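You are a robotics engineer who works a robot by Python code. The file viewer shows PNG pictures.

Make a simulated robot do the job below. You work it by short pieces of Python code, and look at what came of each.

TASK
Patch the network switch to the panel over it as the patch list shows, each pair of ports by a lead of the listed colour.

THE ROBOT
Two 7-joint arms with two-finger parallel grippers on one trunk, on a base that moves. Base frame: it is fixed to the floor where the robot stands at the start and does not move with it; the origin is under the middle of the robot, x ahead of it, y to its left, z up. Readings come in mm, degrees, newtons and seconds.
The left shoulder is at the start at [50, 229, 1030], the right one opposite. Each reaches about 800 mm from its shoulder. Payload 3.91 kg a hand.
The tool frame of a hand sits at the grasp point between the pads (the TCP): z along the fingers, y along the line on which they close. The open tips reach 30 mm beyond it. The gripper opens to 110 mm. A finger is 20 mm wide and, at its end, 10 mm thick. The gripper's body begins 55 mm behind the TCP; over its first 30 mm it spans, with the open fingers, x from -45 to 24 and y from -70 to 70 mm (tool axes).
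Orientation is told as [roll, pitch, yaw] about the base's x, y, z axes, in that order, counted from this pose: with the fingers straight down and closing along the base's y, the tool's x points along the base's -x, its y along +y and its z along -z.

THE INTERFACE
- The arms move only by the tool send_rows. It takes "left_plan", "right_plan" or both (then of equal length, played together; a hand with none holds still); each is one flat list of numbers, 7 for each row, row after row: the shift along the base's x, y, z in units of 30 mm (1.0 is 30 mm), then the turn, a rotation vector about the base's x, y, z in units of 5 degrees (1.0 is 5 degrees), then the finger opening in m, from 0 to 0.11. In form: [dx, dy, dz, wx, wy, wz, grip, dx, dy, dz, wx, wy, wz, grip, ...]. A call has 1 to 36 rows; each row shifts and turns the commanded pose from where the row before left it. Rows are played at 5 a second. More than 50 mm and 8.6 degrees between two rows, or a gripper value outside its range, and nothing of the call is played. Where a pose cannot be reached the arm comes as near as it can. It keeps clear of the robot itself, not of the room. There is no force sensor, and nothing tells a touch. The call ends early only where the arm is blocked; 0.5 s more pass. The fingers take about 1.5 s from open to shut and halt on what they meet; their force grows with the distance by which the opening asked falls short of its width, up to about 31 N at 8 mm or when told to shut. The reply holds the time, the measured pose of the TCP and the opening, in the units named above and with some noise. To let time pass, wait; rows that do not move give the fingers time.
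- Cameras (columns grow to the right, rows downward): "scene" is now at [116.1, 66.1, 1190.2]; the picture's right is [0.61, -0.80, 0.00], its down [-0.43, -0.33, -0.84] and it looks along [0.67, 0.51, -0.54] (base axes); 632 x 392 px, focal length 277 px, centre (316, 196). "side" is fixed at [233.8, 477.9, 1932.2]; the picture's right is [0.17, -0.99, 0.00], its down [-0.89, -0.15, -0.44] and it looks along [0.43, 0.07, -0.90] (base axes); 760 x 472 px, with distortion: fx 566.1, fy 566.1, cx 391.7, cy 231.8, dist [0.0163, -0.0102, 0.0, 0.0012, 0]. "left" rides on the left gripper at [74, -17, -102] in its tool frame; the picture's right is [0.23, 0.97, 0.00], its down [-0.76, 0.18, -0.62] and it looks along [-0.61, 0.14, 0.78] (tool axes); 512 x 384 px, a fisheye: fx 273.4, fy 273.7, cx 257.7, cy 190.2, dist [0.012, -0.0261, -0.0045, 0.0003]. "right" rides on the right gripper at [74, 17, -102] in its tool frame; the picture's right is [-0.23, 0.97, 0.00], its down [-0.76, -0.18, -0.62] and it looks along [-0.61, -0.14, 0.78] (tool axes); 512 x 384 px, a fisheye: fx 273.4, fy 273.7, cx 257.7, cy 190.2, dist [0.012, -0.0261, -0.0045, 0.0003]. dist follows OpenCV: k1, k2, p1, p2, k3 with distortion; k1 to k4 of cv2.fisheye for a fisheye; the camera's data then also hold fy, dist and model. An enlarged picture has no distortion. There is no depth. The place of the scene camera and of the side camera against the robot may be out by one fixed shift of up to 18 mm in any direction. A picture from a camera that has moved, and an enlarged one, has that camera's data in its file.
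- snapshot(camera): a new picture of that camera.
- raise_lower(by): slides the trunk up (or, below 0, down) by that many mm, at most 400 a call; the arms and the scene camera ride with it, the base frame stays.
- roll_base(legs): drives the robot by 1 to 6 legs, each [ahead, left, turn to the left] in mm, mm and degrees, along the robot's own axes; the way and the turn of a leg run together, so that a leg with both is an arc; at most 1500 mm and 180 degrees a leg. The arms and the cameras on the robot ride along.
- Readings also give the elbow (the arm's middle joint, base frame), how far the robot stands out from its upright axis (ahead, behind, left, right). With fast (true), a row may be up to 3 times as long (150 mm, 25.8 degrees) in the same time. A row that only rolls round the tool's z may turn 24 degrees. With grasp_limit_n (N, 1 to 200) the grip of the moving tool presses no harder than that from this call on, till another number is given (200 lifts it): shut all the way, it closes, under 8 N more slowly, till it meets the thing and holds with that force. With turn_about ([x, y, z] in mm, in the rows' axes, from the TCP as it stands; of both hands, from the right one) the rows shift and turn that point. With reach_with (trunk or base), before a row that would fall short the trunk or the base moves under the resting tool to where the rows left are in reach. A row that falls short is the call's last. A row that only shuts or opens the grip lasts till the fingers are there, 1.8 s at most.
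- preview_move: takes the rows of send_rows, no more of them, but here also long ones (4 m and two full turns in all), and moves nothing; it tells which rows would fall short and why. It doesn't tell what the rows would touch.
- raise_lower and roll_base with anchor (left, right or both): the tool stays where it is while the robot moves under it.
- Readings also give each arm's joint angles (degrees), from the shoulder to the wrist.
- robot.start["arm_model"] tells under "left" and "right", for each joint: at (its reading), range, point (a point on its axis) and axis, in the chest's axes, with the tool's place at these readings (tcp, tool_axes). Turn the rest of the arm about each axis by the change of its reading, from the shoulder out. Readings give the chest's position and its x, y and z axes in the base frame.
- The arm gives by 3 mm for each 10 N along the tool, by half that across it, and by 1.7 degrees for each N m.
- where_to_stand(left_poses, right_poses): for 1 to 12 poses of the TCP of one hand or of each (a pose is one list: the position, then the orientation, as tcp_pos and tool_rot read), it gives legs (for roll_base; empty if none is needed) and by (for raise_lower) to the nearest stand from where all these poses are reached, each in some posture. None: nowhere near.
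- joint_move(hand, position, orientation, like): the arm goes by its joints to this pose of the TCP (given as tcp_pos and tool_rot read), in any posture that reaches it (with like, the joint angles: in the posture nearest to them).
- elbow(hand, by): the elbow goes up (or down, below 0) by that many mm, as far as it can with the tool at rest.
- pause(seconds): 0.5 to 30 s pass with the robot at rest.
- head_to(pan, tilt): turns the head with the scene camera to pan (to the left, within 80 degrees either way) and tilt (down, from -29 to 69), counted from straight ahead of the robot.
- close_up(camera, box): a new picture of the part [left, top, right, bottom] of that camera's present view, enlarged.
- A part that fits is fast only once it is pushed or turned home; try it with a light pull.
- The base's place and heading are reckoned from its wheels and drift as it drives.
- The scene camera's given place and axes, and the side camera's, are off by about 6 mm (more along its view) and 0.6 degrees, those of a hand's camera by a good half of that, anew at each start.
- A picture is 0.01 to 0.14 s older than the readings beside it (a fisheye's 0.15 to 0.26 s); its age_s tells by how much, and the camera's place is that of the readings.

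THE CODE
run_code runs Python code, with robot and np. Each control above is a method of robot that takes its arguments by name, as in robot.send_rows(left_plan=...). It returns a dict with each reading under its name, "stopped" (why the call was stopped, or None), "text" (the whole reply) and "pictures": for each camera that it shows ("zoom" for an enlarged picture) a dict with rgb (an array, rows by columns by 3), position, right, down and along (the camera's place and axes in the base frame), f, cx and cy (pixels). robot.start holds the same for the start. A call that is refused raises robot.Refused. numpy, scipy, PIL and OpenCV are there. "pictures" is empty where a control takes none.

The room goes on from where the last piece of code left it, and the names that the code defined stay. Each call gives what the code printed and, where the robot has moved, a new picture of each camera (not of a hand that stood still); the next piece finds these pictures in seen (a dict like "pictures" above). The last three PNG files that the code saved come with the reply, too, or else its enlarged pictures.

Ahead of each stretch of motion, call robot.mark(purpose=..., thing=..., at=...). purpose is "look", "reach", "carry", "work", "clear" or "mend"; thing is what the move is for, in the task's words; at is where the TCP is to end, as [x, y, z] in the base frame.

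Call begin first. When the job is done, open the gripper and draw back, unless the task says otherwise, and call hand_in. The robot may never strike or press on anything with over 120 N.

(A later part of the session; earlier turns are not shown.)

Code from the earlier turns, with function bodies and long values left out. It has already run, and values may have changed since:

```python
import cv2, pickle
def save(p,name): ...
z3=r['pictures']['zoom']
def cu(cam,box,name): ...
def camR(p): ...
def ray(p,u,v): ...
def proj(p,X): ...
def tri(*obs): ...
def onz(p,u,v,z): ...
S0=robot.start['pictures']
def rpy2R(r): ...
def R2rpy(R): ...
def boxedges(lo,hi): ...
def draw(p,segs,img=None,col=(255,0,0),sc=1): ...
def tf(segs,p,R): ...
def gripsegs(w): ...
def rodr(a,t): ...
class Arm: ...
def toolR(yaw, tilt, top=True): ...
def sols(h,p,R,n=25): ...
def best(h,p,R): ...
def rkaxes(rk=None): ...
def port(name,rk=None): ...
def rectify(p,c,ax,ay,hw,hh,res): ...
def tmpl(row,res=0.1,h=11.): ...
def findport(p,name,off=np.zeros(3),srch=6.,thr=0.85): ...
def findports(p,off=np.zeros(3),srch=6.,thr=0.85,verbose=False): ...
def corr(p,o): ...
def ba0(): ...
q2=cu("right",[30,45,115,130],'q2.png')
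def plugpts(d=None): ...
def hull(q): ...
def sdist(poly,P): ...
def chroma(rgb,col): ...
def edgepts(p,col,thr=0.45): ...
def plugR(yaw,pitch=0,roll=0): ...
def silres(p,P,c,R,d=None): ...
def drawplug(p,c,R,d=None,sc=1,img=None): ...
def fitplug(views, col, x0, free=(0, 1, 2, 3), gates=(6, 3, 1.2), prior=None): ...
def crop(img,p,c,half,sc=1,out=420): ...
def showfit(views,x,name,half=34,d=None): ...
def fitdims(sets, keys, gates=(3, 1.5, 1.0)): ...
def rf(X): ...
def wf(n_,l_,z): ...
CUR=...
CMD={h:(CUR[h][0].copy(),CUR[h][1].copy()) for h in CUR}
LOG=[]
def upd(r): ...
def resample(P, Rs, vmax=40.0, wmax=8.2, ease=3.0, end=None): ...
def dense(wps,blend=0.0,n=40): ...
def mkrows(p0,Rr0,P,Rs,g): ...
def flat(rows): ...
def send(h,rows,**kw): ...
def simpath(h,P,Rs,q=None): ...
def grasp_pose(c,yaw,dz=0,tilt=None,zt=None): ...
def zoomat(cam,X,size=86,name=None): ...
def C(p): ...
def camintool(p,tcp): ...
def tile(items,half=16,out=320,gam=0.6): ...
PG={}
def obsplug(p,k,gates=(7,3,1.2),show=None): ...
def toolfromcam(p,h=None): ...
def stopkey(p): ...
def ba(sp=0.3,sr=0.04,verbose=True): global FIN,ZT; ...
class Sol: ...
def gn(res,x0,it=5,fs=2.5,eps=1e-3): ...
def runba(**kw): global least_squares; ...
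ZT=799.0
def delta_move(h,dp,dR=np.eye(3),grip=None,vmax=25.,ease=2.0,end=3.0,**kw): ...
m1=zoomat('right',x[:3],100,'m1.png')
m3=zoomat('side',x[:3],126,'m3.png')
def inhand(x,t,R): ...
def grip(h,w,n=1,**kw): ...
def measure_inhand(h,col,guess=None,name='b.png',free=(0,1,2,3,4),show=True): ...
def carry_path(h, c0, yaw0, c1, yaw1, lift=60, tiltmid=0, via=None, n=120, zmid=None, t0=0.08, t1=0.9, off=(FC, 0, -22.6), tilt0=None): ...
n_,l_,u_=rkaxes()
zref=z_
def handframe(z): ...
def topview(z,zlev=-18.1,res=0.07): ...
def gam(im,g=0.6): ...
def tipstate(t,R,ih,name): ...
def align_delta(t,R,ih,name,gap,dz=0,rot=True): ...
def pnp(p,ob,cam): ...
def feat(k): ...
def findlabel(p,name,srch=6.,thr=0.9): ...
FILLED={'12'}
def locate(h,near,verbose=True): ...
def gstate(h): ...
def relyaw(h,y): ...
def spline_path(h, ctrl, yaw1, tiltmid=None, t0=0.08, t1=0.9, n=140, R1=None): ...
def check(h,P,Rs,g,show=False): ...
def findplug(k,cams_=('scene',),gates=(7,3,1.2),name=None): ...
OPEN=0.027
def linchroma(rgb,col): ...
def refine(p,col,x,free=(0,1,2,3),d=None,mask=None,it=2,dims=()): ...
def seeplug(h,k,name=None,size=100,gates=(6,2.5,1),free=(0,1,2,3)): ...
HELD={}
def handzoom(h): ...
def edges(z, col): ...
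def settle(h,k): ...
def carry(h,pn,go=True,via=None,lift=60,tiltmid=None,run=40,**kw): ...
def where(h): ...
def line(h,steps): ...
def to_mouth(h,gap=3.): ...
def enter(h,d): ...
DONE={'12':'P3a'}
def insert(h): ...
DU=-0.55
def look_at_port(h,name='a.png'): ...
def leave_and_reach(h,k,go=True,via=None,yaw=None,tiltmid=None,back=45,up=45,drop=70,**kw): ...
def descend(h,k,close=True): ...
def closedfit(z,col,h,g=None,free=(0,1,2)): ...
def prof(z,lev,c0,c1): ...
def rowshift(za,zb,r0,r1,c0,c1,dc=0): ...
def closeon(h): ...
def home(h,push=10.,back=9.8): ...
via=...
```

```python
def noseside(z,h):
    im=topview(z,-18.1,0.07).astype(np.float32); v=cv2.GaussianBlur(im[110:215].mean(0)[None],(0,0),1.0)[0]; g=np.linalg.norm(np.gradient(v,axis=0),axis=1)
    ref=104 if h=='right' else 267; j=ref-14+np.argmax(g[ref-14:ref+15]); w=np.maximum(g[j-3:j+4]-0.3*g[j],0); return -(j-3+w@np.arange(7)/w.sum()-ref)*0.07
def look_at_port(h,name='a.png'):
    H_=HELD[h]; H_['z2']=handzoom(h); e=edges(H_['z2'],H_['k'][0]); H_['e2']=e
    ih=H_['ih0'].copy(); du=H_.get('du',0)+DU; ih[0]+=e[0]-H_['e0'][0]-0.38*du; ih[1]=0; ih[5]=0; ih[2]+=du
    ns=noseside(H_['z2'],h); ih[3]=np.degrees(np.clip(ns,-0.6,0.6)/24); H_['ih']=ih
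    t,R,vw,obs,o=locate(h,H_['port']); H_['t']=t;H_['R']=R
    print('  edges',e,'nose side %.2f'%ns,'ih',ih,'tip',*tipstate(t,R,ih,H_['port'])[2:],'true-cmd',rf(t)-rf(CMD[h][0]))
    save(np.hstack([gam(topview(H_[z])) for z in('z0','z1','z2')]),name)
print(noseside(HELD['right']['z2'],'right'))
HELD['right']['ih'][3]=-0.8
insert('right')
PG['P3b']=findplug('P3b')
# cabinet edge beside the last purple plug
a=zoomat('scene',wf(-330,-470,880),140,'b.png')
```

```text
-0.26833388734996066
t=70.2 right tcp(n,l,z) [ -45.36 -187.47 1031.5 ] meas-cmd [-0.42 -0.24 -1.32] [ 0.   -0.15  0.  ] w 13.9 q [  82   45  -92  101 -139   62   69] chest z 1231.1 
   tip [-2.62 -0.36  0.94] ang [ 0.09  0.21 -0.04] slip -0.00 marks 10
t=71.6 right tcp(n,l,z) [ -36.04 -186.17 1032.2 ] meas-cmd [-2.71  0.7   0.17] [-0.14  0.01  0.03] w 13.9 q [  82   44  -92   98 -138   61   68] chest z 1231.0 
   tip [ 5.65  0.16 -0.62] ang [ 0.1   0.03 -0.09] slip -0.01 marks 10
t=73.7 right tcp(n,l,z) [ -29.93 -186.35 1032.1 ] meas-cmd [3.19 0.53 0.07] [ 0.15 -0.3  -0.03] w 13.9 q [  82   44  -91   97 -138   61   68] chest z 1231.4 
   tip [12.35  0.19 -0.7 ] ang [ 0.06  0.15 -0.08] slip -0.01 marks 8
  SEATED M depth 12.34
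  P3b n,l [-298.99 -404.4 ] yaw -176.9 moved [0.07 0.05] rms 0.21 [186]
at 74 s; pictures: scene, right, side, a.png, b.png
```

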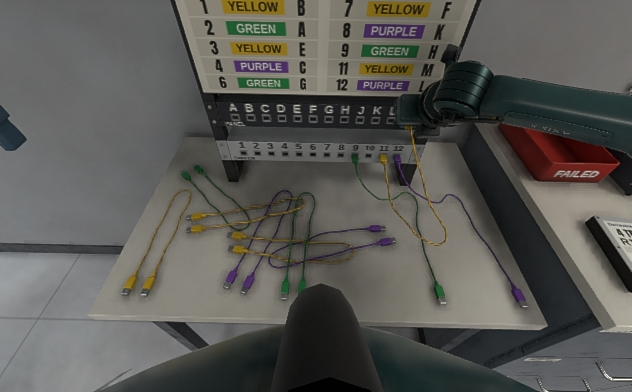

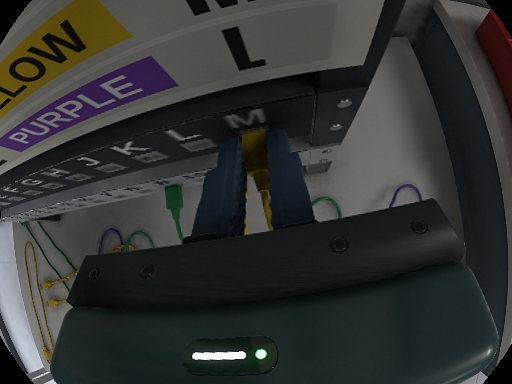

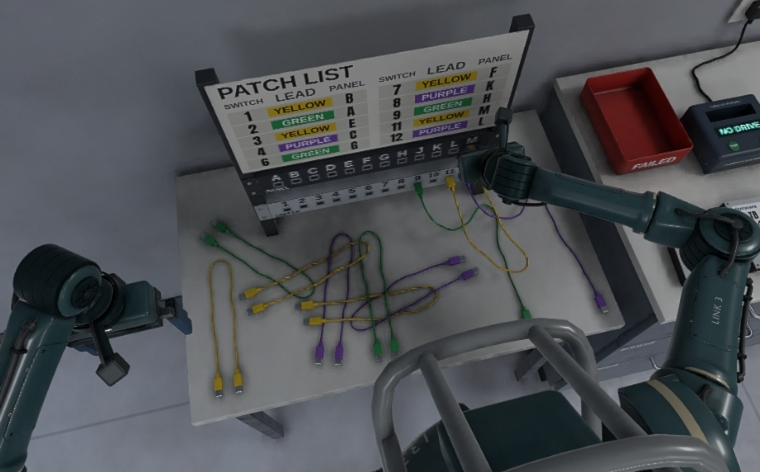

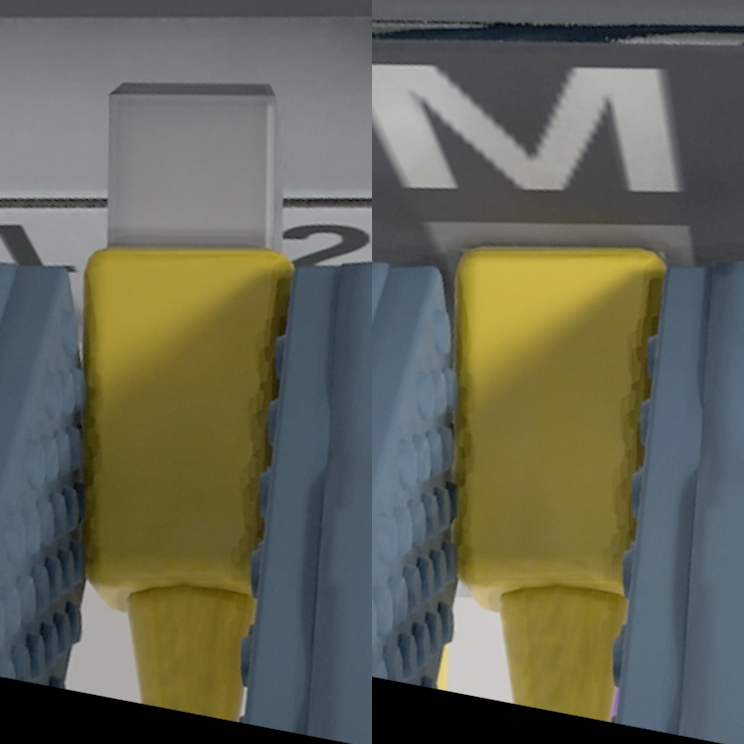

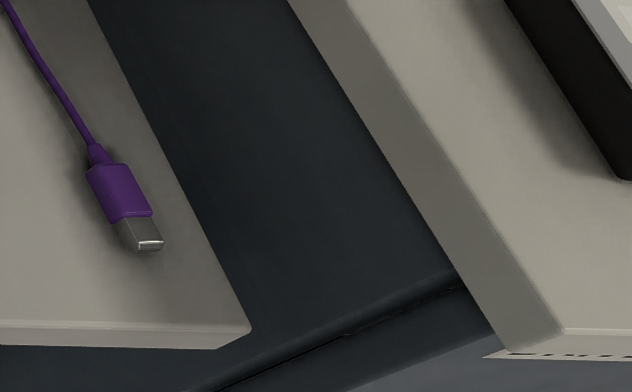

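```python
z3['cam']='side'
X,e=tri((C(a),562,330),(C(q2),28,203)); print(rf(X),e)
X,e=tri((C(a),562,330),(C(z3),680,329)); print(rf(X),e)
X,e=tri((C(a),562,330),(C(q2),28,203),(C(z3),680,329)); print(rf(X),e)
print([rf(onz(C(a),u,v,X[2])) for u,v in[(562,330),(346,2)]])
print('rail ends',rf(onz(C(m3),247,50,828+42+17)) ,rf(onz(C(m3),578,15,828+42+17)))
CB={'P':-0.55,'G':-0.8,'Y':0.45}
def closeon(h):
    r=grip(h,0.0); H_=HELD[h]; H_['z1']=handzoom(h); col=H_['k'][0]; H_['e1']=edges(H_['z1'],col); e0=H_['e0']=edges(H_['z0'],col)
    g=H_['ih0'].copy(); sh=H_['e1'][0]-e0[0]; g[0]+=sh; xc,rms,n=closedfit(H_['z1'],col,h,g)
    dz=LOG[-1][h+'_tcp_pos'][2]-LOG[-2][h+'_tcp_pos'][2]
    u=H_['ih0'][2]+CB[col]+HB[h]-0.35*dz; u=0.7*u+0.3*-22.8; H_['du']=u-H_['ih0'][2]-DU
    print('  edges open',e0,'closed',H_['e1'],'closed fit',xc[:3],'%.2f'%rms,n,'dz %.1f'%dz,'u %.2f'%u)
    save(np.hstack([gam(topview(H_[z])) for z in('z0','z1')]),'a.png')
    return 12.5<r[h+'_grip_width']<15
HB={'left':0.,'right':0.}
leave_and_reach('right','P3b',go=False,via=wf(-190,-300,1040),drop=130)
```

```text
[-380.96 -467.19  885.2 ] [9.15, 9.15]
[-390.57 -441.08  922.93] [0.45, 0.45]
[-382.54 -461.08  889.77] [10.08, 8.51, 2.76]
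[array([-379.7 , -475.63,  889.77]), array([-249.35, -475.87,  889.77])]
rail ends [-244.82 -313.38  887.  ] [-257.19 -422.86  887.  ]
  rows 30 end q [  69   51 -103   66  -80  102 -168] err 0.0 margin 4 step 16 every row is in reach
[[-19, -187, 1014], [-35, -190, 1025], [-55, -198, 1035], [-66, -204, 1039], [-78, -211, 1041], [-90, -219, 1042], [-102, -227, 1043], [-114, -236, 1042], [-126, -246, 1041], [-138, -256, 1039], [-150, -267, 1036], [-162, -278, 1033], [-175, -289, 1029], [-188, -300, 1024], [-200, -312, 1020], [-212, -323, 1014], [-224, -334, 1008], [-235, -344, 1001], [-245, -353, 993], [-254, -362, 984], [-263, -371, 973], [-271, -378, 962], [-279, -385, 948], [-285, -391, 933], [-291, -396, 915], [-294, -400, 897], [-298, -403, 873], [-299, -404, 853], [-299, -404, 841], [-299, -404, 838]]
at 74 s; pictures: scene, side
```

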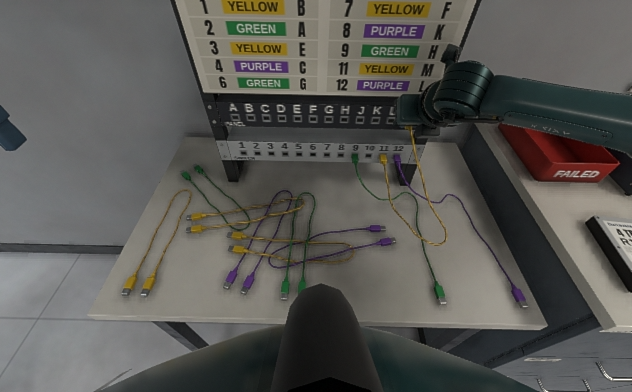

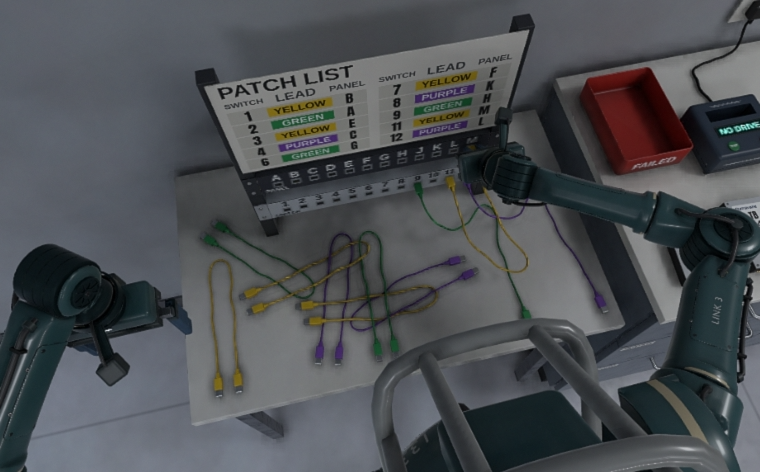

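```python
import os,glob
fs=sorted(glob.glob('*right*'))[:40]; print(os.getcwd(),fs)
w=robot.snapshot(camera='right')['pictures']['right']; w['cam']='right'
print(proj(C(w),[wf(-380,-475,890),wf(-200,-475,890),wf(0,-475,890),wf(200,-475,890)]))
sS=dict(S0['side']);sS['cam']='side'
cs=cu('side',[600,270,726,348],'c.png'); cs['cam']='side'
im=None
for zz,ll,col in[(870,-487,(255,0,0)),(900,-468,(0,255,0)),(923,-450,(0,0,255))]:
    im=draw(C(w),[(wf(a_,ll,zz),wf(a_+50,ll,zz)) for a_ in range(-200,200,50)],img=im,col=col,sc=2)
save(im,'a.png'); save(cv2.resize(q2['rgb'][150:350,:250],None,fx=3,fy=3),'b.png')
```

```text
/workdir/runs/start0 []
[[495.88 392.66]
 [517.95 290.43]
 [500.7  133.8 ]
 [443.1    6.54]]
at 74 s; pictures: c.png, a.png, b.png
```

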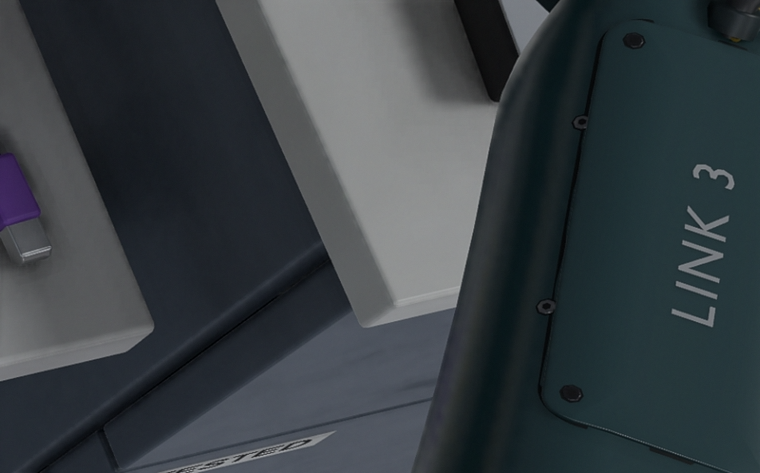

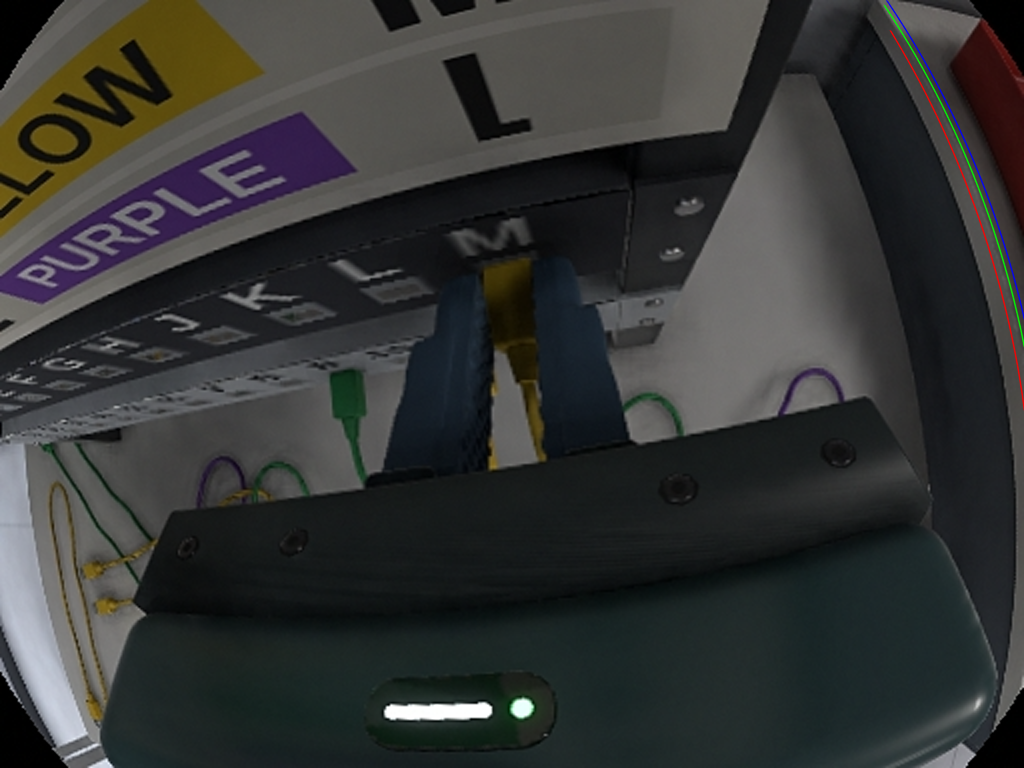

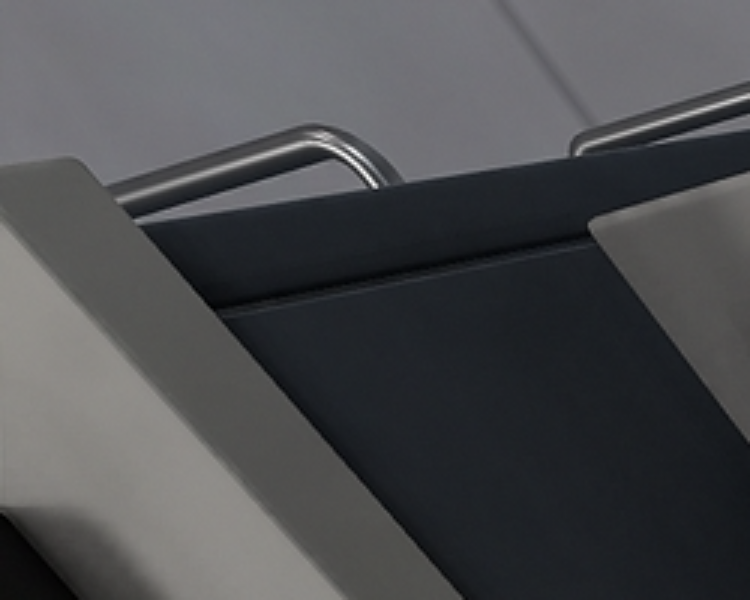

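```python
X,e=tri((C(a),508,352),(C(q2),27,203),(C(cs),361,326)); print('bottom',rf(X),e)
X,e=tri((C(a),562,330),(C(cs),396,302)); print('top',rf(X),e)
w2=robot.close_up(camera='right',box=[420,30,512,150])['pictures']['zoom']; w2['cam']='right'
im=None
for zz,ll,col in[(870,-468,(255,0,0)),(900,-468,(0,255,0))]:
    im=draw(C(w2),[(wf(a_,ll,zz),wf(a_+50,ll,zz)) for a_ in range(-50,200,50)],img=im,col=col,sc=1.5)
save(im,'a.png')
t,R=toolfromcam(m1); im=draw(C(m3),tf(boxedges([-24,-58,-85],[24,58,-62]),t+[1.8,-1.4,-1.2],R),sc=1.5); save(im,'b.png')
```

```text
bottom [-382.52 -466.61  874.01] [0.47, 0.28, 0.3]
top [-382.24 -467.1   897.92] [0.02, 0.02]
at 74 s; pictures: a.png, b.png
```

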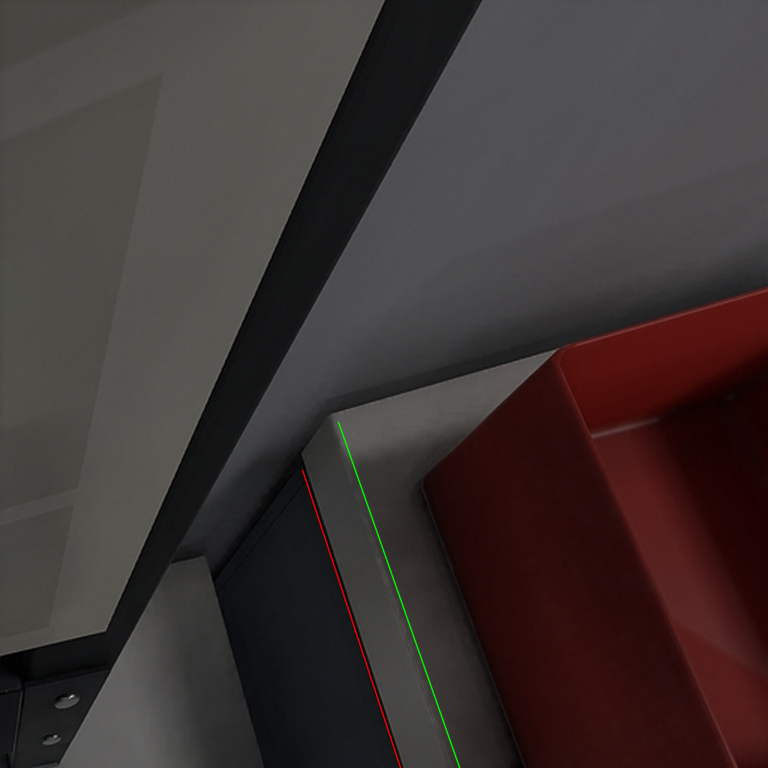

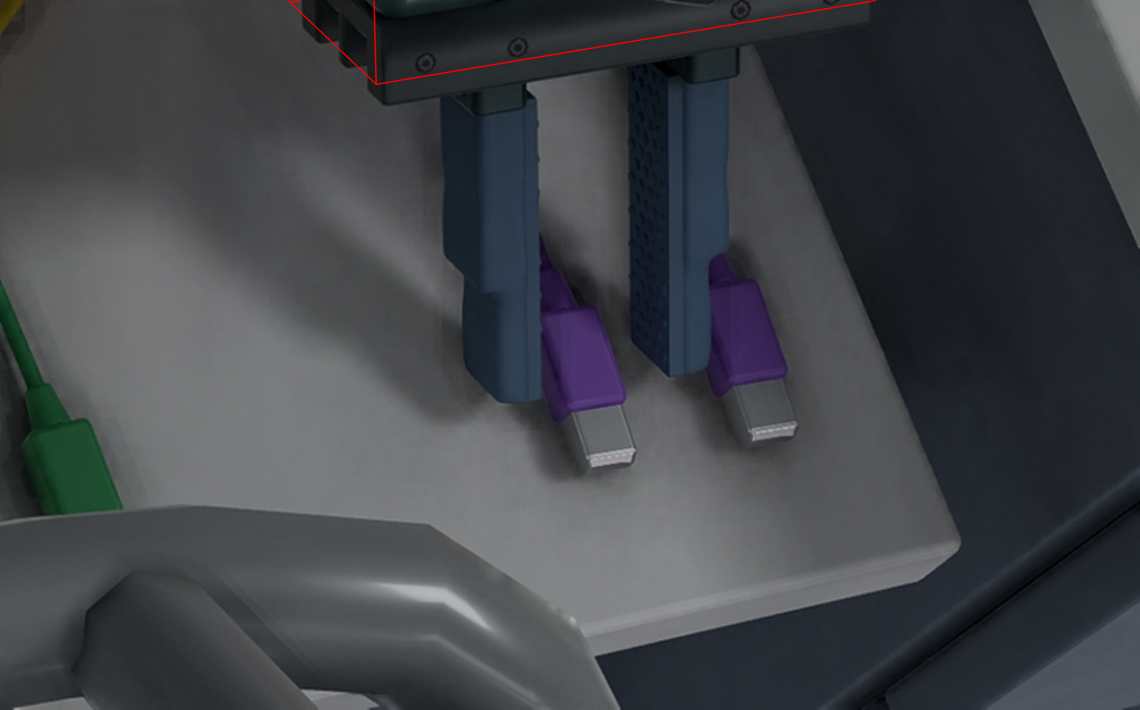

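```python
x=PG['P3b']
for yaw in(179,181,183):
    c0,y0=gstate('right'); goal=np.r_[x[:2],ZT+6.6]+l_*3
    P,Rs=resample(*spline_path('right',[c0-n_*45+u_*45,wf(-190,-300,1040),goal+u_*170,goal],yaw,None,t0=0.12,t1=0.85),end=5)
    rows,ok=check('right',P,Rs,OPEN)
    R=Rs[-1];t=P[-1]; print(yaw,'rail corners l',[round(rf(t+R@[xx,-58,zz])[1],1) for xx in(-24,24) for zz in(-58,-85)])
```

```text
rows 31 end q [  65   48 -102   59  -79   99 -168] err 0.0 margin 3 step 15 every row is in reach
179 rail corners l [np.float64(-460.7), np.float64(-461.1), np.float64(-460.1), np.float64(-460.5)]
  rows 31 end q [  65   48 -103   60  -80   99 -169] err 0.0 margin 3 step 16 every row is in reach
181 rail corners l [np.float64(-458.1), np.float64(-457.7), np.float64(-458.7), np.float64(-458.3)]
  rows 31 end q [  66   48 -103   60  -80   99 -170] err 0.0 margin 2 step 16 every row is in reach
183 rail corners l [np.float64(-455.3), np.float64(-454.3), np.float64(-457.1), np.float64(-456.1)]
at 74 s; pictures: scene, side
```

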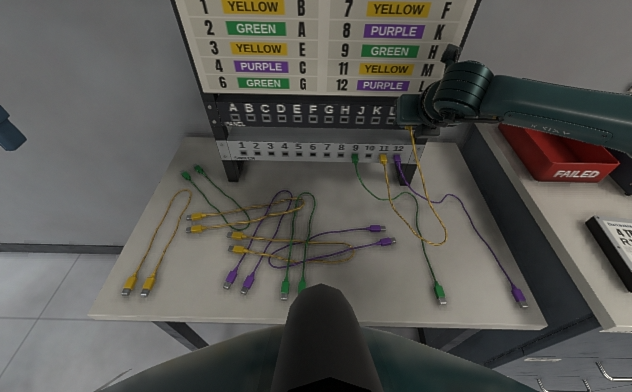

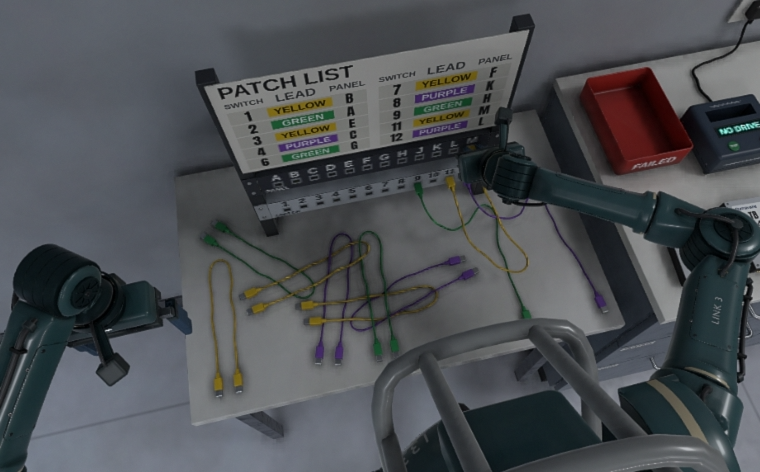

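```python
PG['P3b'][:2]+=l_[:2]*2
leave_and_reach('right','P3b',via=wf(-190,-300,1040),drop=130,t1=0.85,yaw=183)
x,ih,t,R,z,rms,n=seeplug('right','P3b','a.png')
s2=zoomat('side',CUR['right'][0]+u_*50-l_*30,126,'b.png')
```

```text
rows 31 end q [  70   51 -104   66  -79  101 -167] err 0.0 margin 2 step 15 every row is in reach
t=74.4 right tcp(n,l,z) [ -33.31 -186.66 1031.8 ] meas-cmd [-0.19  0.21 -0.23] [-0.08  0.03  0.  ] w 27.1 q [  82   44  -91   97 -138   61   67] chest z 1231.4 
t=81.0 right tcp(n,l,z) [-280.97 -401.37  860.4 ] meas-cmd [-0.25  0.07  0.2 ] [ 0.11 -0.06 -0.09] w 27.1 q [  70   51 -105   66  -79  102 -167] chest z 1230.5 
  see P3b z 805.93 tool z cam/meas/cmd 860.8 860.4 860.2 in hand [ 18.11   0.81 -54.8    0.47   0.12   0.1 ] rms 0.04 185
at 81 s; pictures: scene, right, side, a.png, b.png
```

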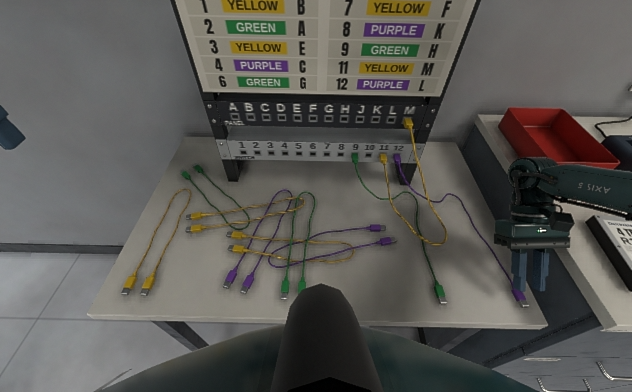

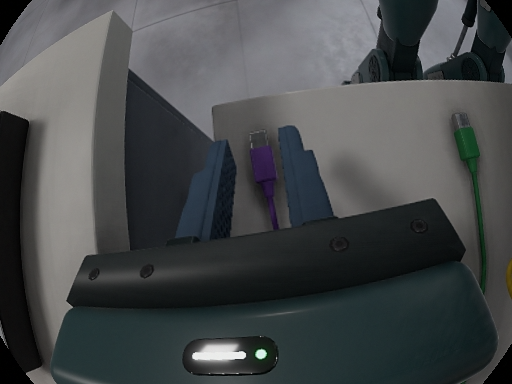

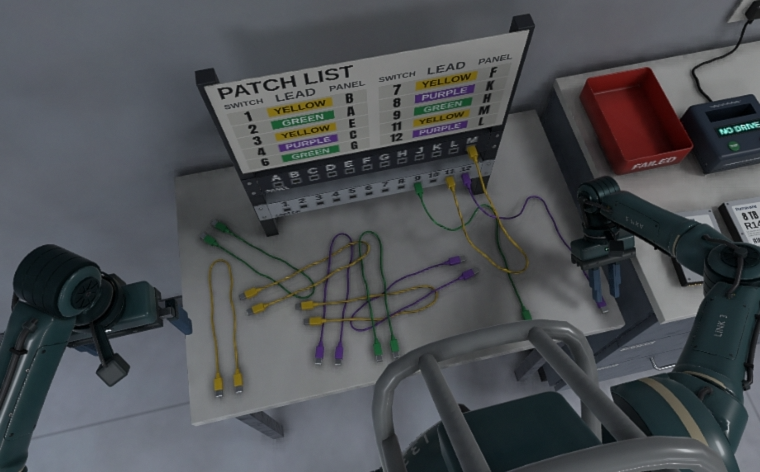

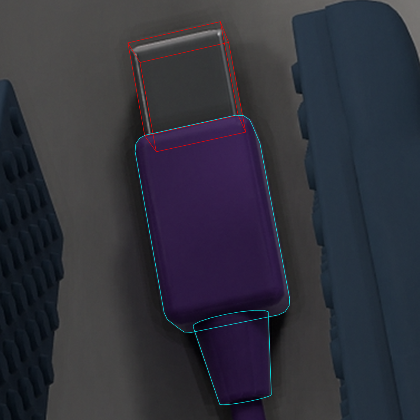

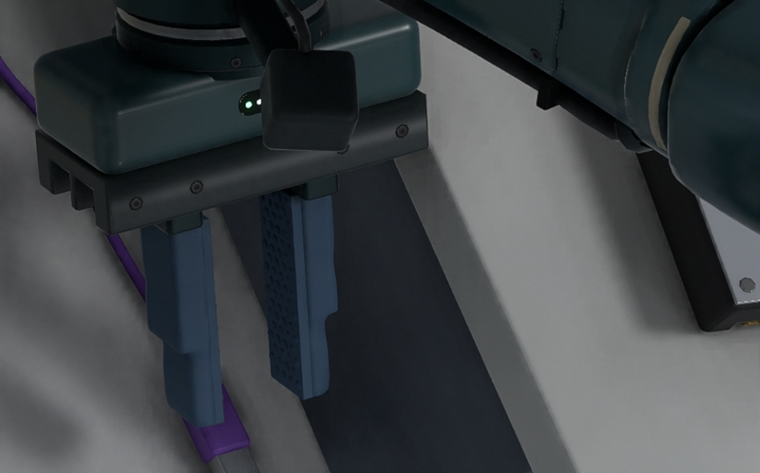

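```python
WANT=np.array([18.4,0,-22.7])
if descend('right','P3b'):
    carry('right','L',go=False,lift=130,run=55,via=wf(-220,-260,1050),t0=0.12,t1=0.92)
```

```text
see P3b z 805.95 tool z cam/meas/cmd 860.8 860.4 860.2 in hand [ 18.11   0.8  -54.79   0.46   0.12   0.1 ] rms 0.04 186
  dz by sight -32.1, by command -31.4
t=82.2 right tcp(n,l,z) [-281.02 -402.54  829.7 ] meas-cmd [-0.68 -0.64  1.15] [ 0.27  0.   -0.12] w 27.1 q [  67   48 -105   60  -80   99 -170] chest z 1230.5 
  see P3b z 803.26 tool z cam/meas/cmd 827.2 829.7 828.5 in hand [ 18.7    0.79 -23.91  -0.18   0.07   0.13] rms 0.05 186
t=82.7 right tcp(n,l,z) [-280.85 -402.39  829.7 ] meas-cmd [-0.51 -0.49  1.15] [ 0.36 -0.18 -0.22] w 14.0 q [  67   48 -105   60  -80   99 -170] chest z 1230.5 
  edges open [29.94  0.44 14.65] closed [30.7  -0.17 14.83] closed fit [ 18.81  -0.19 -22.14] 0.10 121 dz 0.0 u -23.96
  rows 30 end q [  81   41  -90  103 -141   68   73] err 0.0 margin 2 step 15 every row is in reach
[[-299, -403, 813], [-298, -402, 832], [-296, -398, 864], [-291, -389, 896], [-286, -382, 914], [-281, -373, 931], [-275, -363, 946], [-268, -353, 959], [-261, -342, 970], [-253, -330, 981], [-245, -318, 990], [-236, -305, 997], [-227, -292, 1004], [-217, -279, 1010], [-206, -266, 1014], [-195, -253, 1017], [-184, -241, 1020], [-173, -229, 1021], [-161, -218, 1022], [-150, -207, 1023], [-139, -197, 1022], [-127, -189, 1022], [-116, -180, 1021], [-104, -173, 1019], [-92, -167, 1018], [-80, -161, 1016], [-71, -158, 1015], [-58, -155, 1013], [-45, -153, 1012], [-40, -153, 1011]]
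at 83 s; pictures: scene, right, side, a.png
```

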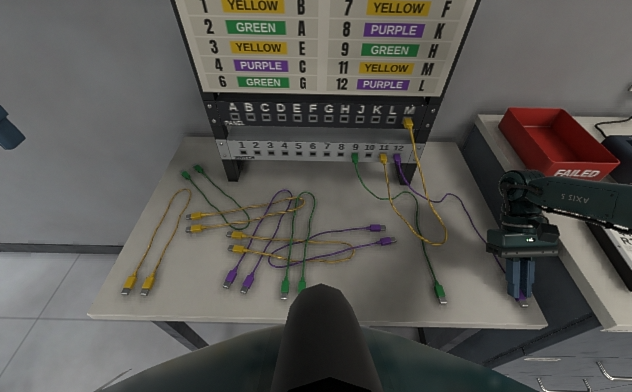

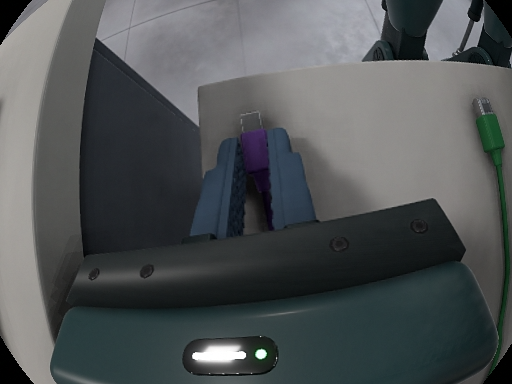

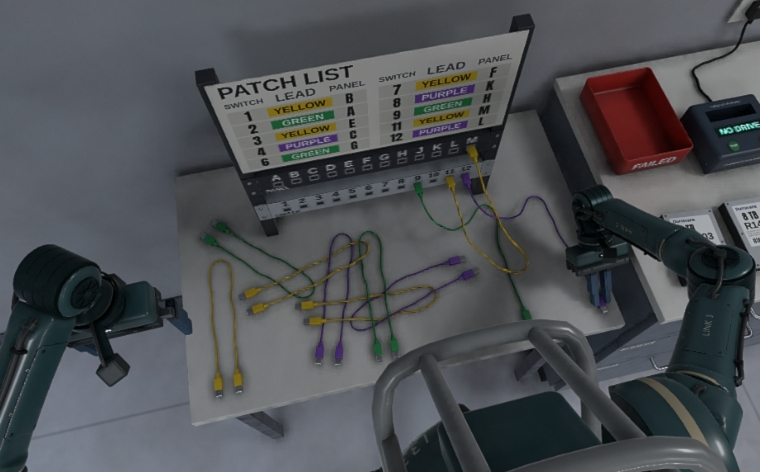

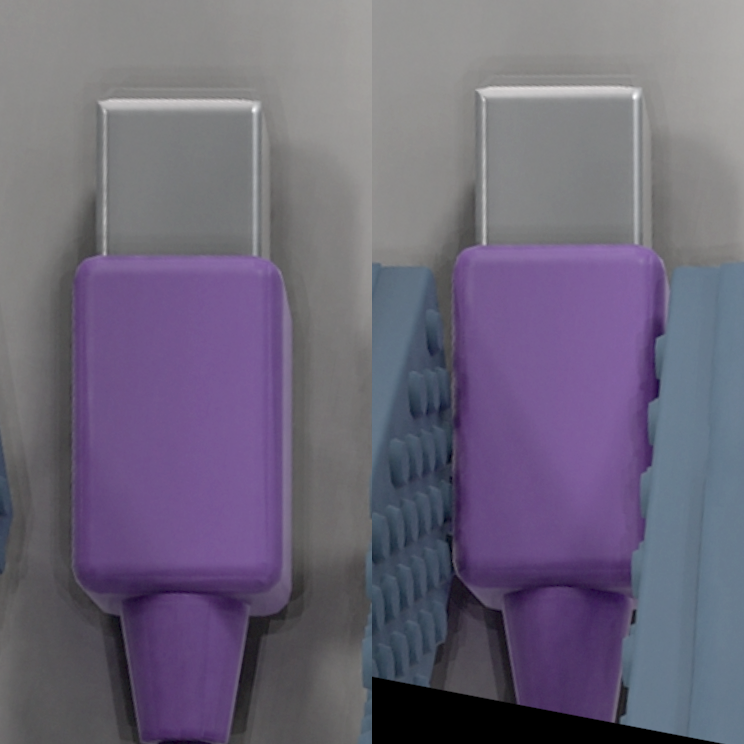

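```python
H_=HELD['right']; zz=handzoom('right'); print(H_['z0']['age_s'],H_['z1']['age_s'],zz['age_s'],edges(zz,'P'),closedfit(zz,'P','right'))
save(np.hstack([gam(topview(z)) for z in(H_['z0'],H_['z1'],zz,zref)]),'a.png')
print([round(rowshift(H_['z0'],zz,*a_,dc=7),2) for a_ in[(85,125,130,230),(235,280,130,230),(575,620,150,215),(598,630,108,120)]])
```

```text
0.225 0.207 0.207 [30.7  -0.17 14.83] (array([ 18.84,  -0.18, -22.21,   0.  ,   0.  ,   0.  ]), 0.10110119302305594, 122)
[np.float64(0.9), np.float64(0.74), np.float64(0.44), np.float64(0.44)]
at 83 s; pictures: a.png
```

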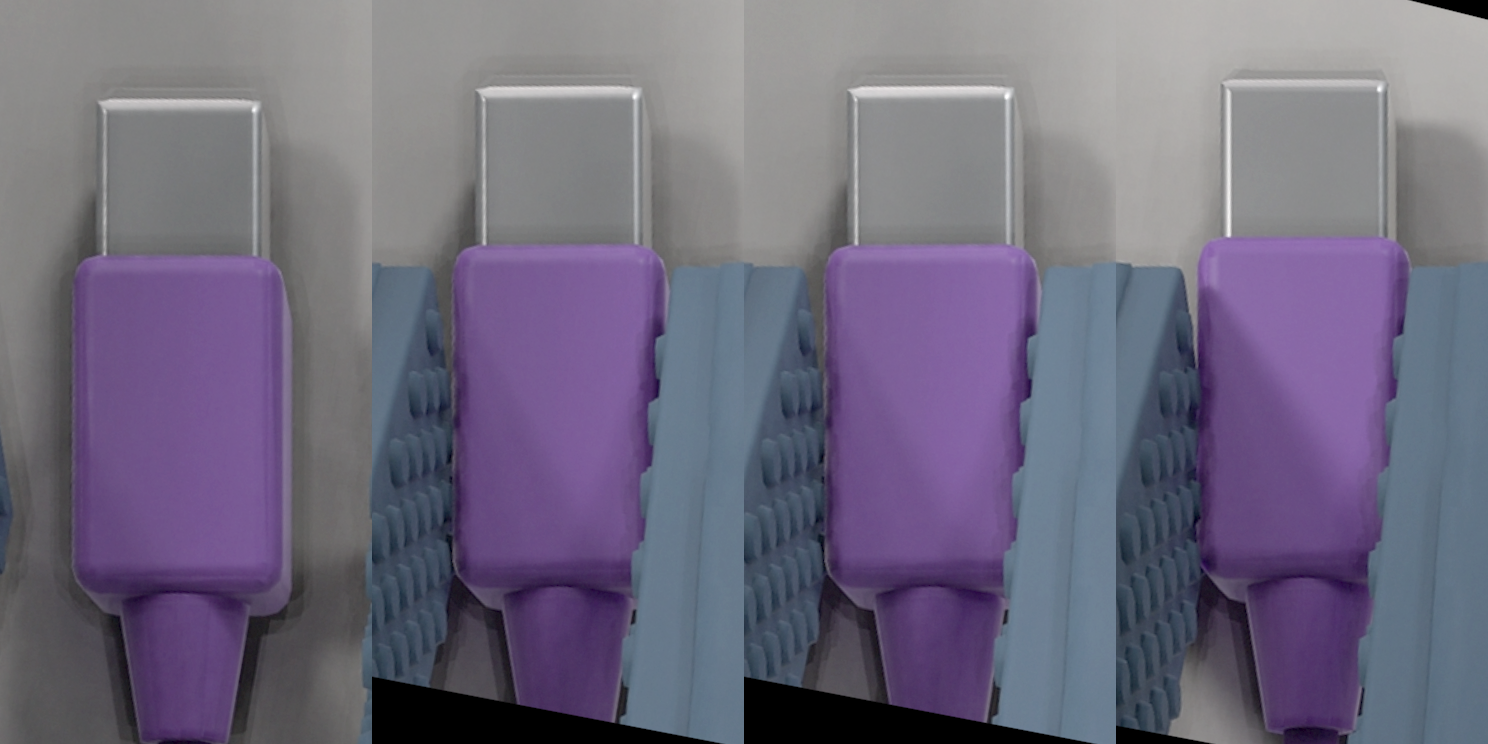

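```python
_send=send
def send(h,rows,hold=1,**kw):
    rows=np.array(rows,float)
    if hold and np.abs(rows[:,:6]).max()>0 and len(rows)!=36: rows=np.r_[rows,[[0,0,0,0,0,0,rows[-1][6]]]*hold]
    return _send(h,rows,**kw)
CB={'P':-0.65,'G':-0.8,'Y':-0.5}
H_['du']=-22.8-H_['ih0'][2]-DU
carry('right','L',lift=130,run=55,via=wf(-220,-260,1050),t0=0.12,t1=0.92)
```

```text
rows 30 end q [  81   41  -90  103 -141   68   73] err 0.0 margin 2 step 15 every row is in reach
t=89.2 right tcp(n,l,z) [ -58.27 -152.8  1033.6 ] meas-cmd [ 0.34  0.21 -0.12] [-0.17  0.04 -0.16] w 14.0 q [  85   41  -95  102 -139   66   76] chest z 1231.0 
  marks #6 #7 #8 #9 #F #G #H #J #K #L #M 6 7 rms 0.02 corr [ 0.82 -2.09 -0.3   0.04 -0.09 -0.07] tip sd [0.04 0.02 0.06]
  edges [30.3  -0.01 14.77] nose side 0.32 ih [ 18.64   0.   -22.8    0.77   0.07   0.  ] tip [-16.08   0.24   1.82] [ 0.68 -0.01 -0.09] true-cmd [ 0.02  0.02 -0.46]
at 89 s; pictures: scene, right, side, a.png
```

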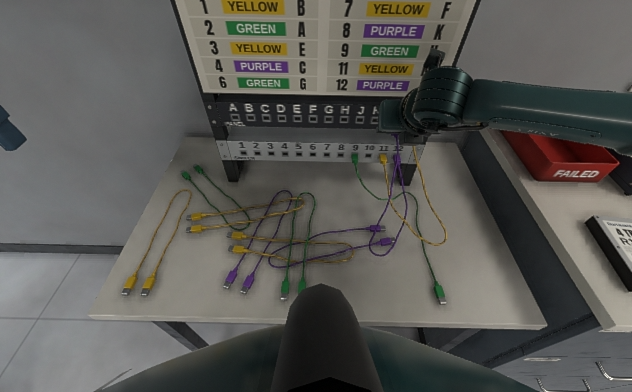

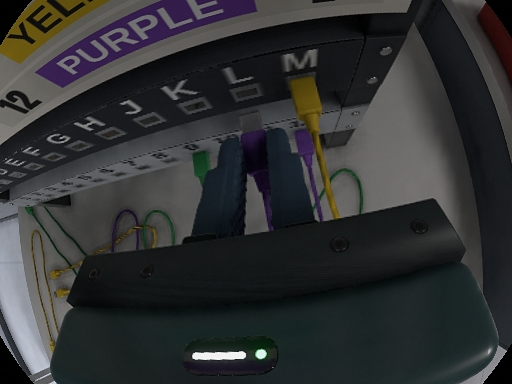

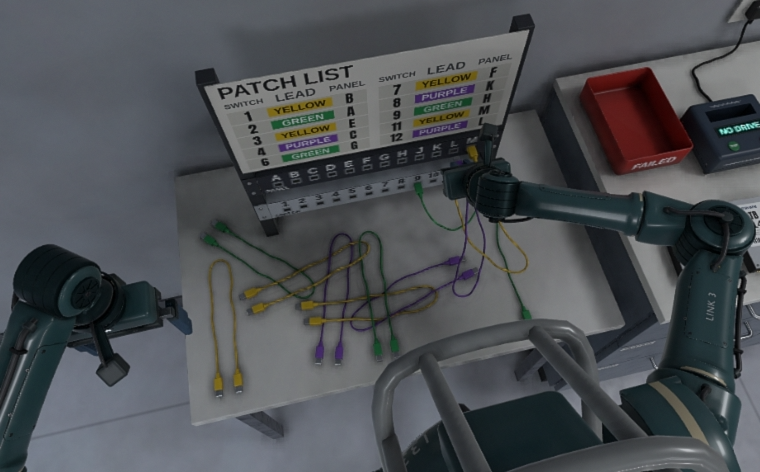

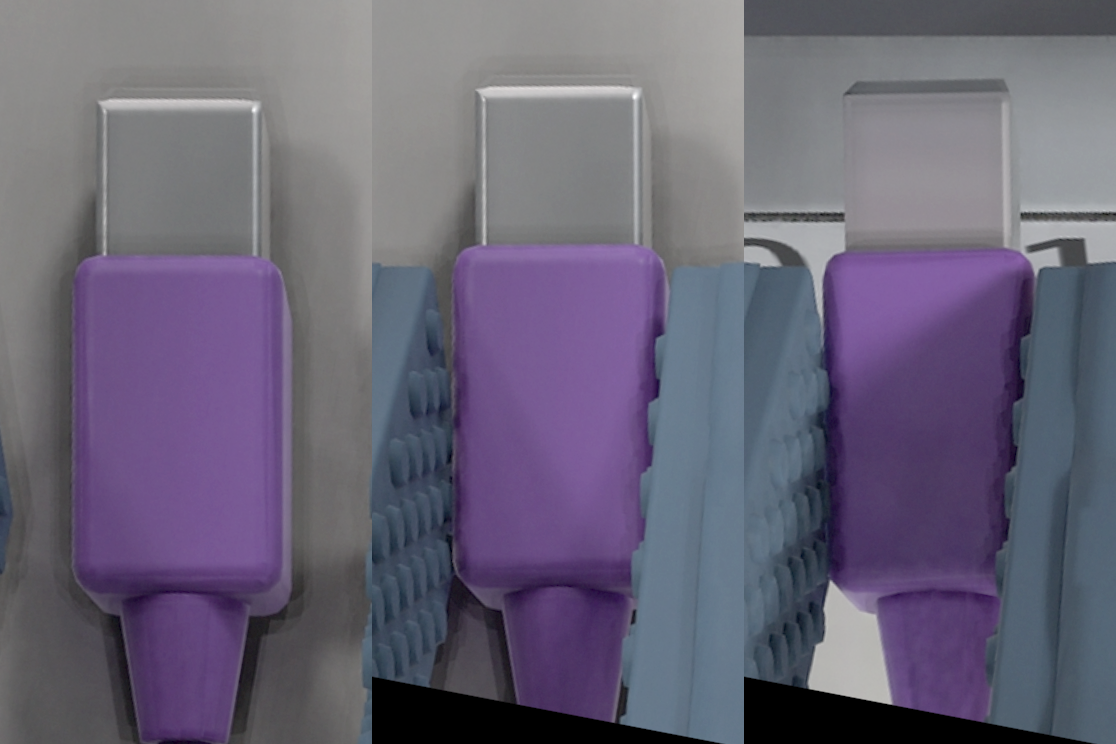

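```python
insert('right')
s2=zoomat('scene',wf(-170,-140,815),105,'b.png'); s3=zoomat('side',wf(-170,-140,815),126,'c.png')
```

```text
t=90.5 right tcp(n,l,z) [ -46.39 -153.43 1032.1 ] meas-cmd [-0.86 -0.66  0.06] [-0.32 -0.01 -0.05] w 14.0 q [  84   39  -94   99 -139   66   74] chest z 1231.0 
   tip [-4.68 -0.77 -0.05] ang [ 0.12 -0.05 -0.15] slip -0.01 marks 12
t=91.8 right tcp(n,l,z) [ -36.38 -152.31 1031.3 ] meas-cmd [-4.53 -0.31 -0.94] [-0.45  0.47  0.02] w 14.0 q [  84   38  -94   96 -137   65   73] chest z 1231.2 
   tip [ 5.49  0.2  -0.52] ang [ 0.17 -0.41 -0.11] slip -0.01 marks 11
t=94.2 right tcp(n,l,z) [ -30.36 -151.91 1030.5 ] meas-cmd [ 1.29  0.1  -1.74] [-0.32 -0.01 -0.05] w 14.0 q [  86   38  -95   95 -137   64   73] chest z 1229.5 
   tip [12.17  0.36 -0.46] ang [ 0.12 -0.13 -0.19] slip -0.08 marks 9
  SEATED L depth 12.09
at 94 s; pictures: scene, right, side, a.png, b.png, c.png
```

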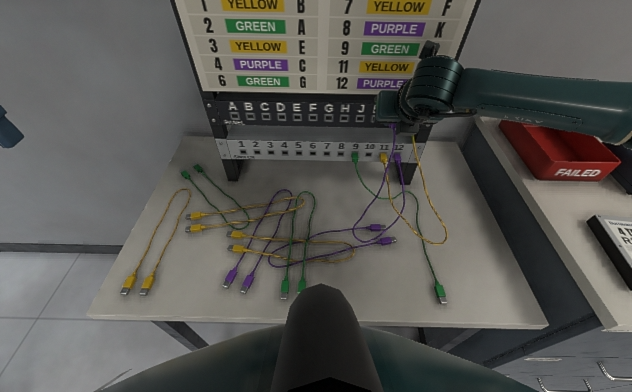

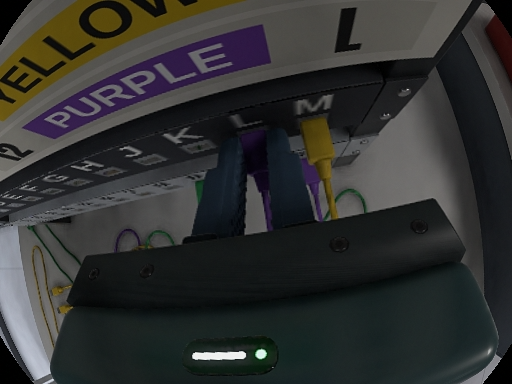

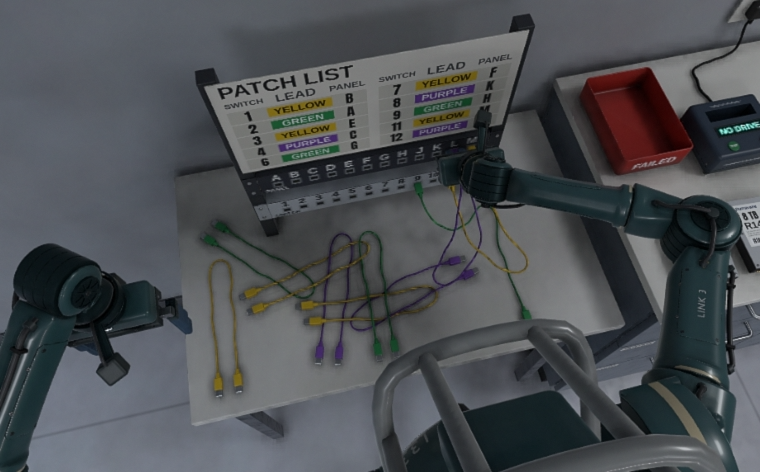

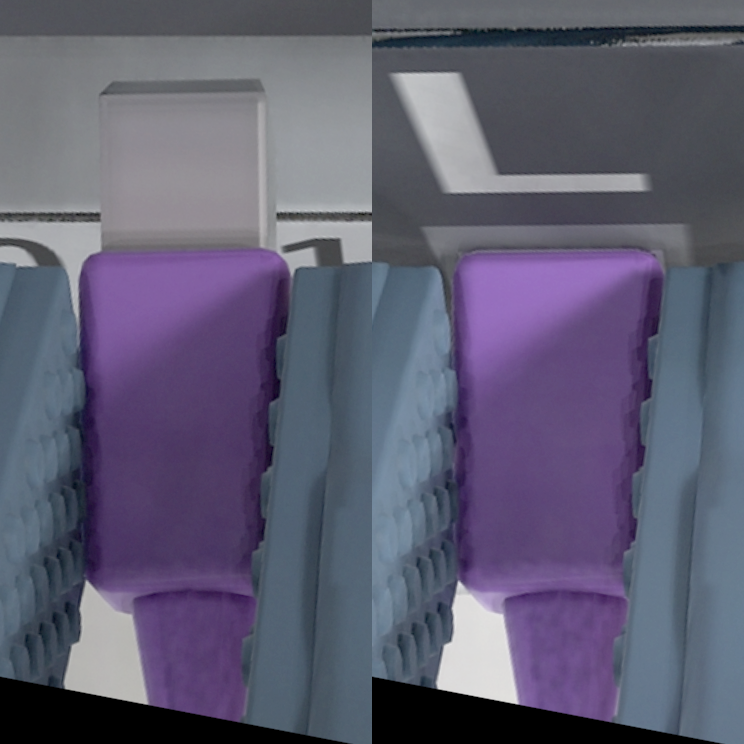

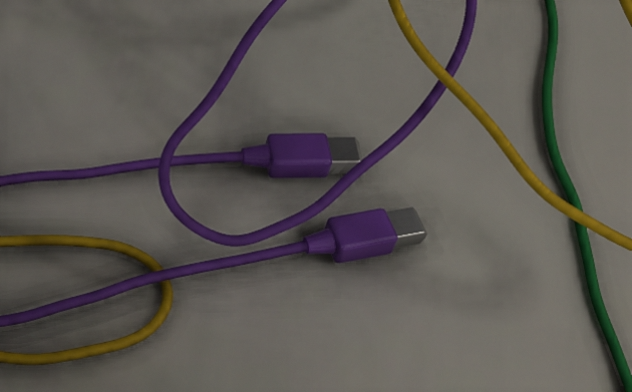

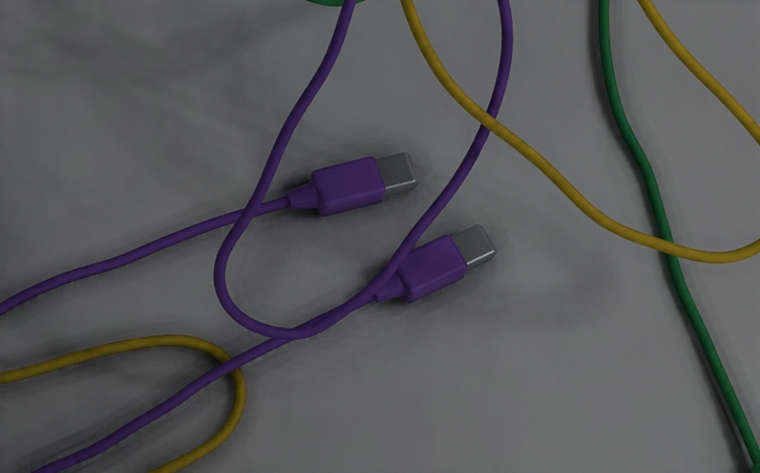

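```python
from scipy.interpolate import splprep,splev
def curve3d(pa,A,pb,B):
    tck,_=splprep(np.array(B,float).T,s=0,k=3); Q=np.array(splev(np.linspace(0,1,200),tck)).T; out=[]
    for i,uv in enumerate(A):
        f=i/(len(A)-1); idx=[j for j in range(200) if abs(j/199-f)<0.16]
        X,e=min((tri((pa,*uv),(pb,*Q[j])) for j in idx),key=lambda r:r[1][0]); out.append([*rf(X),e[0]])
    return np.array(out)
print(curve3d(C(s2),[(283,0),(215,85),(172,140),(163,180),(185,222),(235,240),(310,212),(370,160),(440,88),(470,10)],C(s3),[(349,0),(300,105),(255,200),(220,270),(240,320),(290,333),(370,290),(430,215),(487,125),(506,10)]).round(1))
for k in('P2a','P2b'): PG[k]=findplug(k,gates=(4,2,1))
for k in('P2a','P2b'):
    x=PG[k]; c0,y0=gstate('right'); goal=np.r_[x[:2],ZT+6.6]
    P,Rs=resample(*spline_path('right',[c0-n_*45+u_*45,wf(-170,-40,1000),goal+l_*110+u_*50,goal+l_*40+u_*15,goal],relyaw('right',x[3]),0,t0=0.12,t1=0.75),end=5)
    rows,ok=check('right',P,Rs,OPEN,show=True)
```

```text
[[-136.4 -116.8  890.5    0.1]
 [-170.2  -90.5  883.7    0.1]
 [-182.1  -76.3  866.9    0.1]
 [-189.8  -74.6  853.3    0.3]
 [-126.2 -102.5  727.4    0. ]
 [-204.4 -100.4  838.     0.1]
 [-195.6 -127.5  843.6    0.1]
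 [-181.9 -147.9  857.1    0.2]
 [-155.7 -175.7  865.9    0.1]
 [-156.6 -175.   911.1    0. ]]
  P2a n,l [-143.91 -135.84] yaw -87.4 moved [-0.13  0.08] rms 0.28 [152]
  P2b n,l [-180.32 -154.9 ] yaw -76.7 moved [-0.18  0.11] rms 0.25 [150]
  rows 19 end q [  69   -2 -113   50 -117   99  150] err 0.0 margin 10 step 11 every row is in reach
[[-18, -152, 1014], [-33, -149, 1025], [-61, -136, 1033], [-85, -119, 1030], [-107, -100, 1020], [-125, -80, 1005], [-139, -64, 987], [-148, -51, 967], [-152, -42, 945], [-153, -38, 924], [-152, -38, 903], [-150, -41, 884], [-148, -48, 867], [-146, -58, 852], [-144, -81, 832], [-144, -104, 819], [-144, -122, 811], [-144, -132, 807], [-144, -136, 806]]
  rows 18 end q [  71    8 -115   74 -122   99  155] err 0.0 margin 10 step 12 every row is in reach
[[-18, -152, 1014], [-33, -149, 1024], [-60, -137, 1033], [-87, -118, 1030], [-113, -98, 1018], [-134, -78, 1000], [-151, -62, 979], [-163, -53, 956], [-171, -48, 932], [-175, -49, 909], [-178, -54, 887], [-179, -64, 867], [-180, -76, 851], [-180, -101, 831], [-180, -124, 818], [-180, -141, 811], [-180, -151, 807], [-180, -155, 806]]
at 94 s; pictures: scene, side, 468_zoom.png, 470_zoom.png
```

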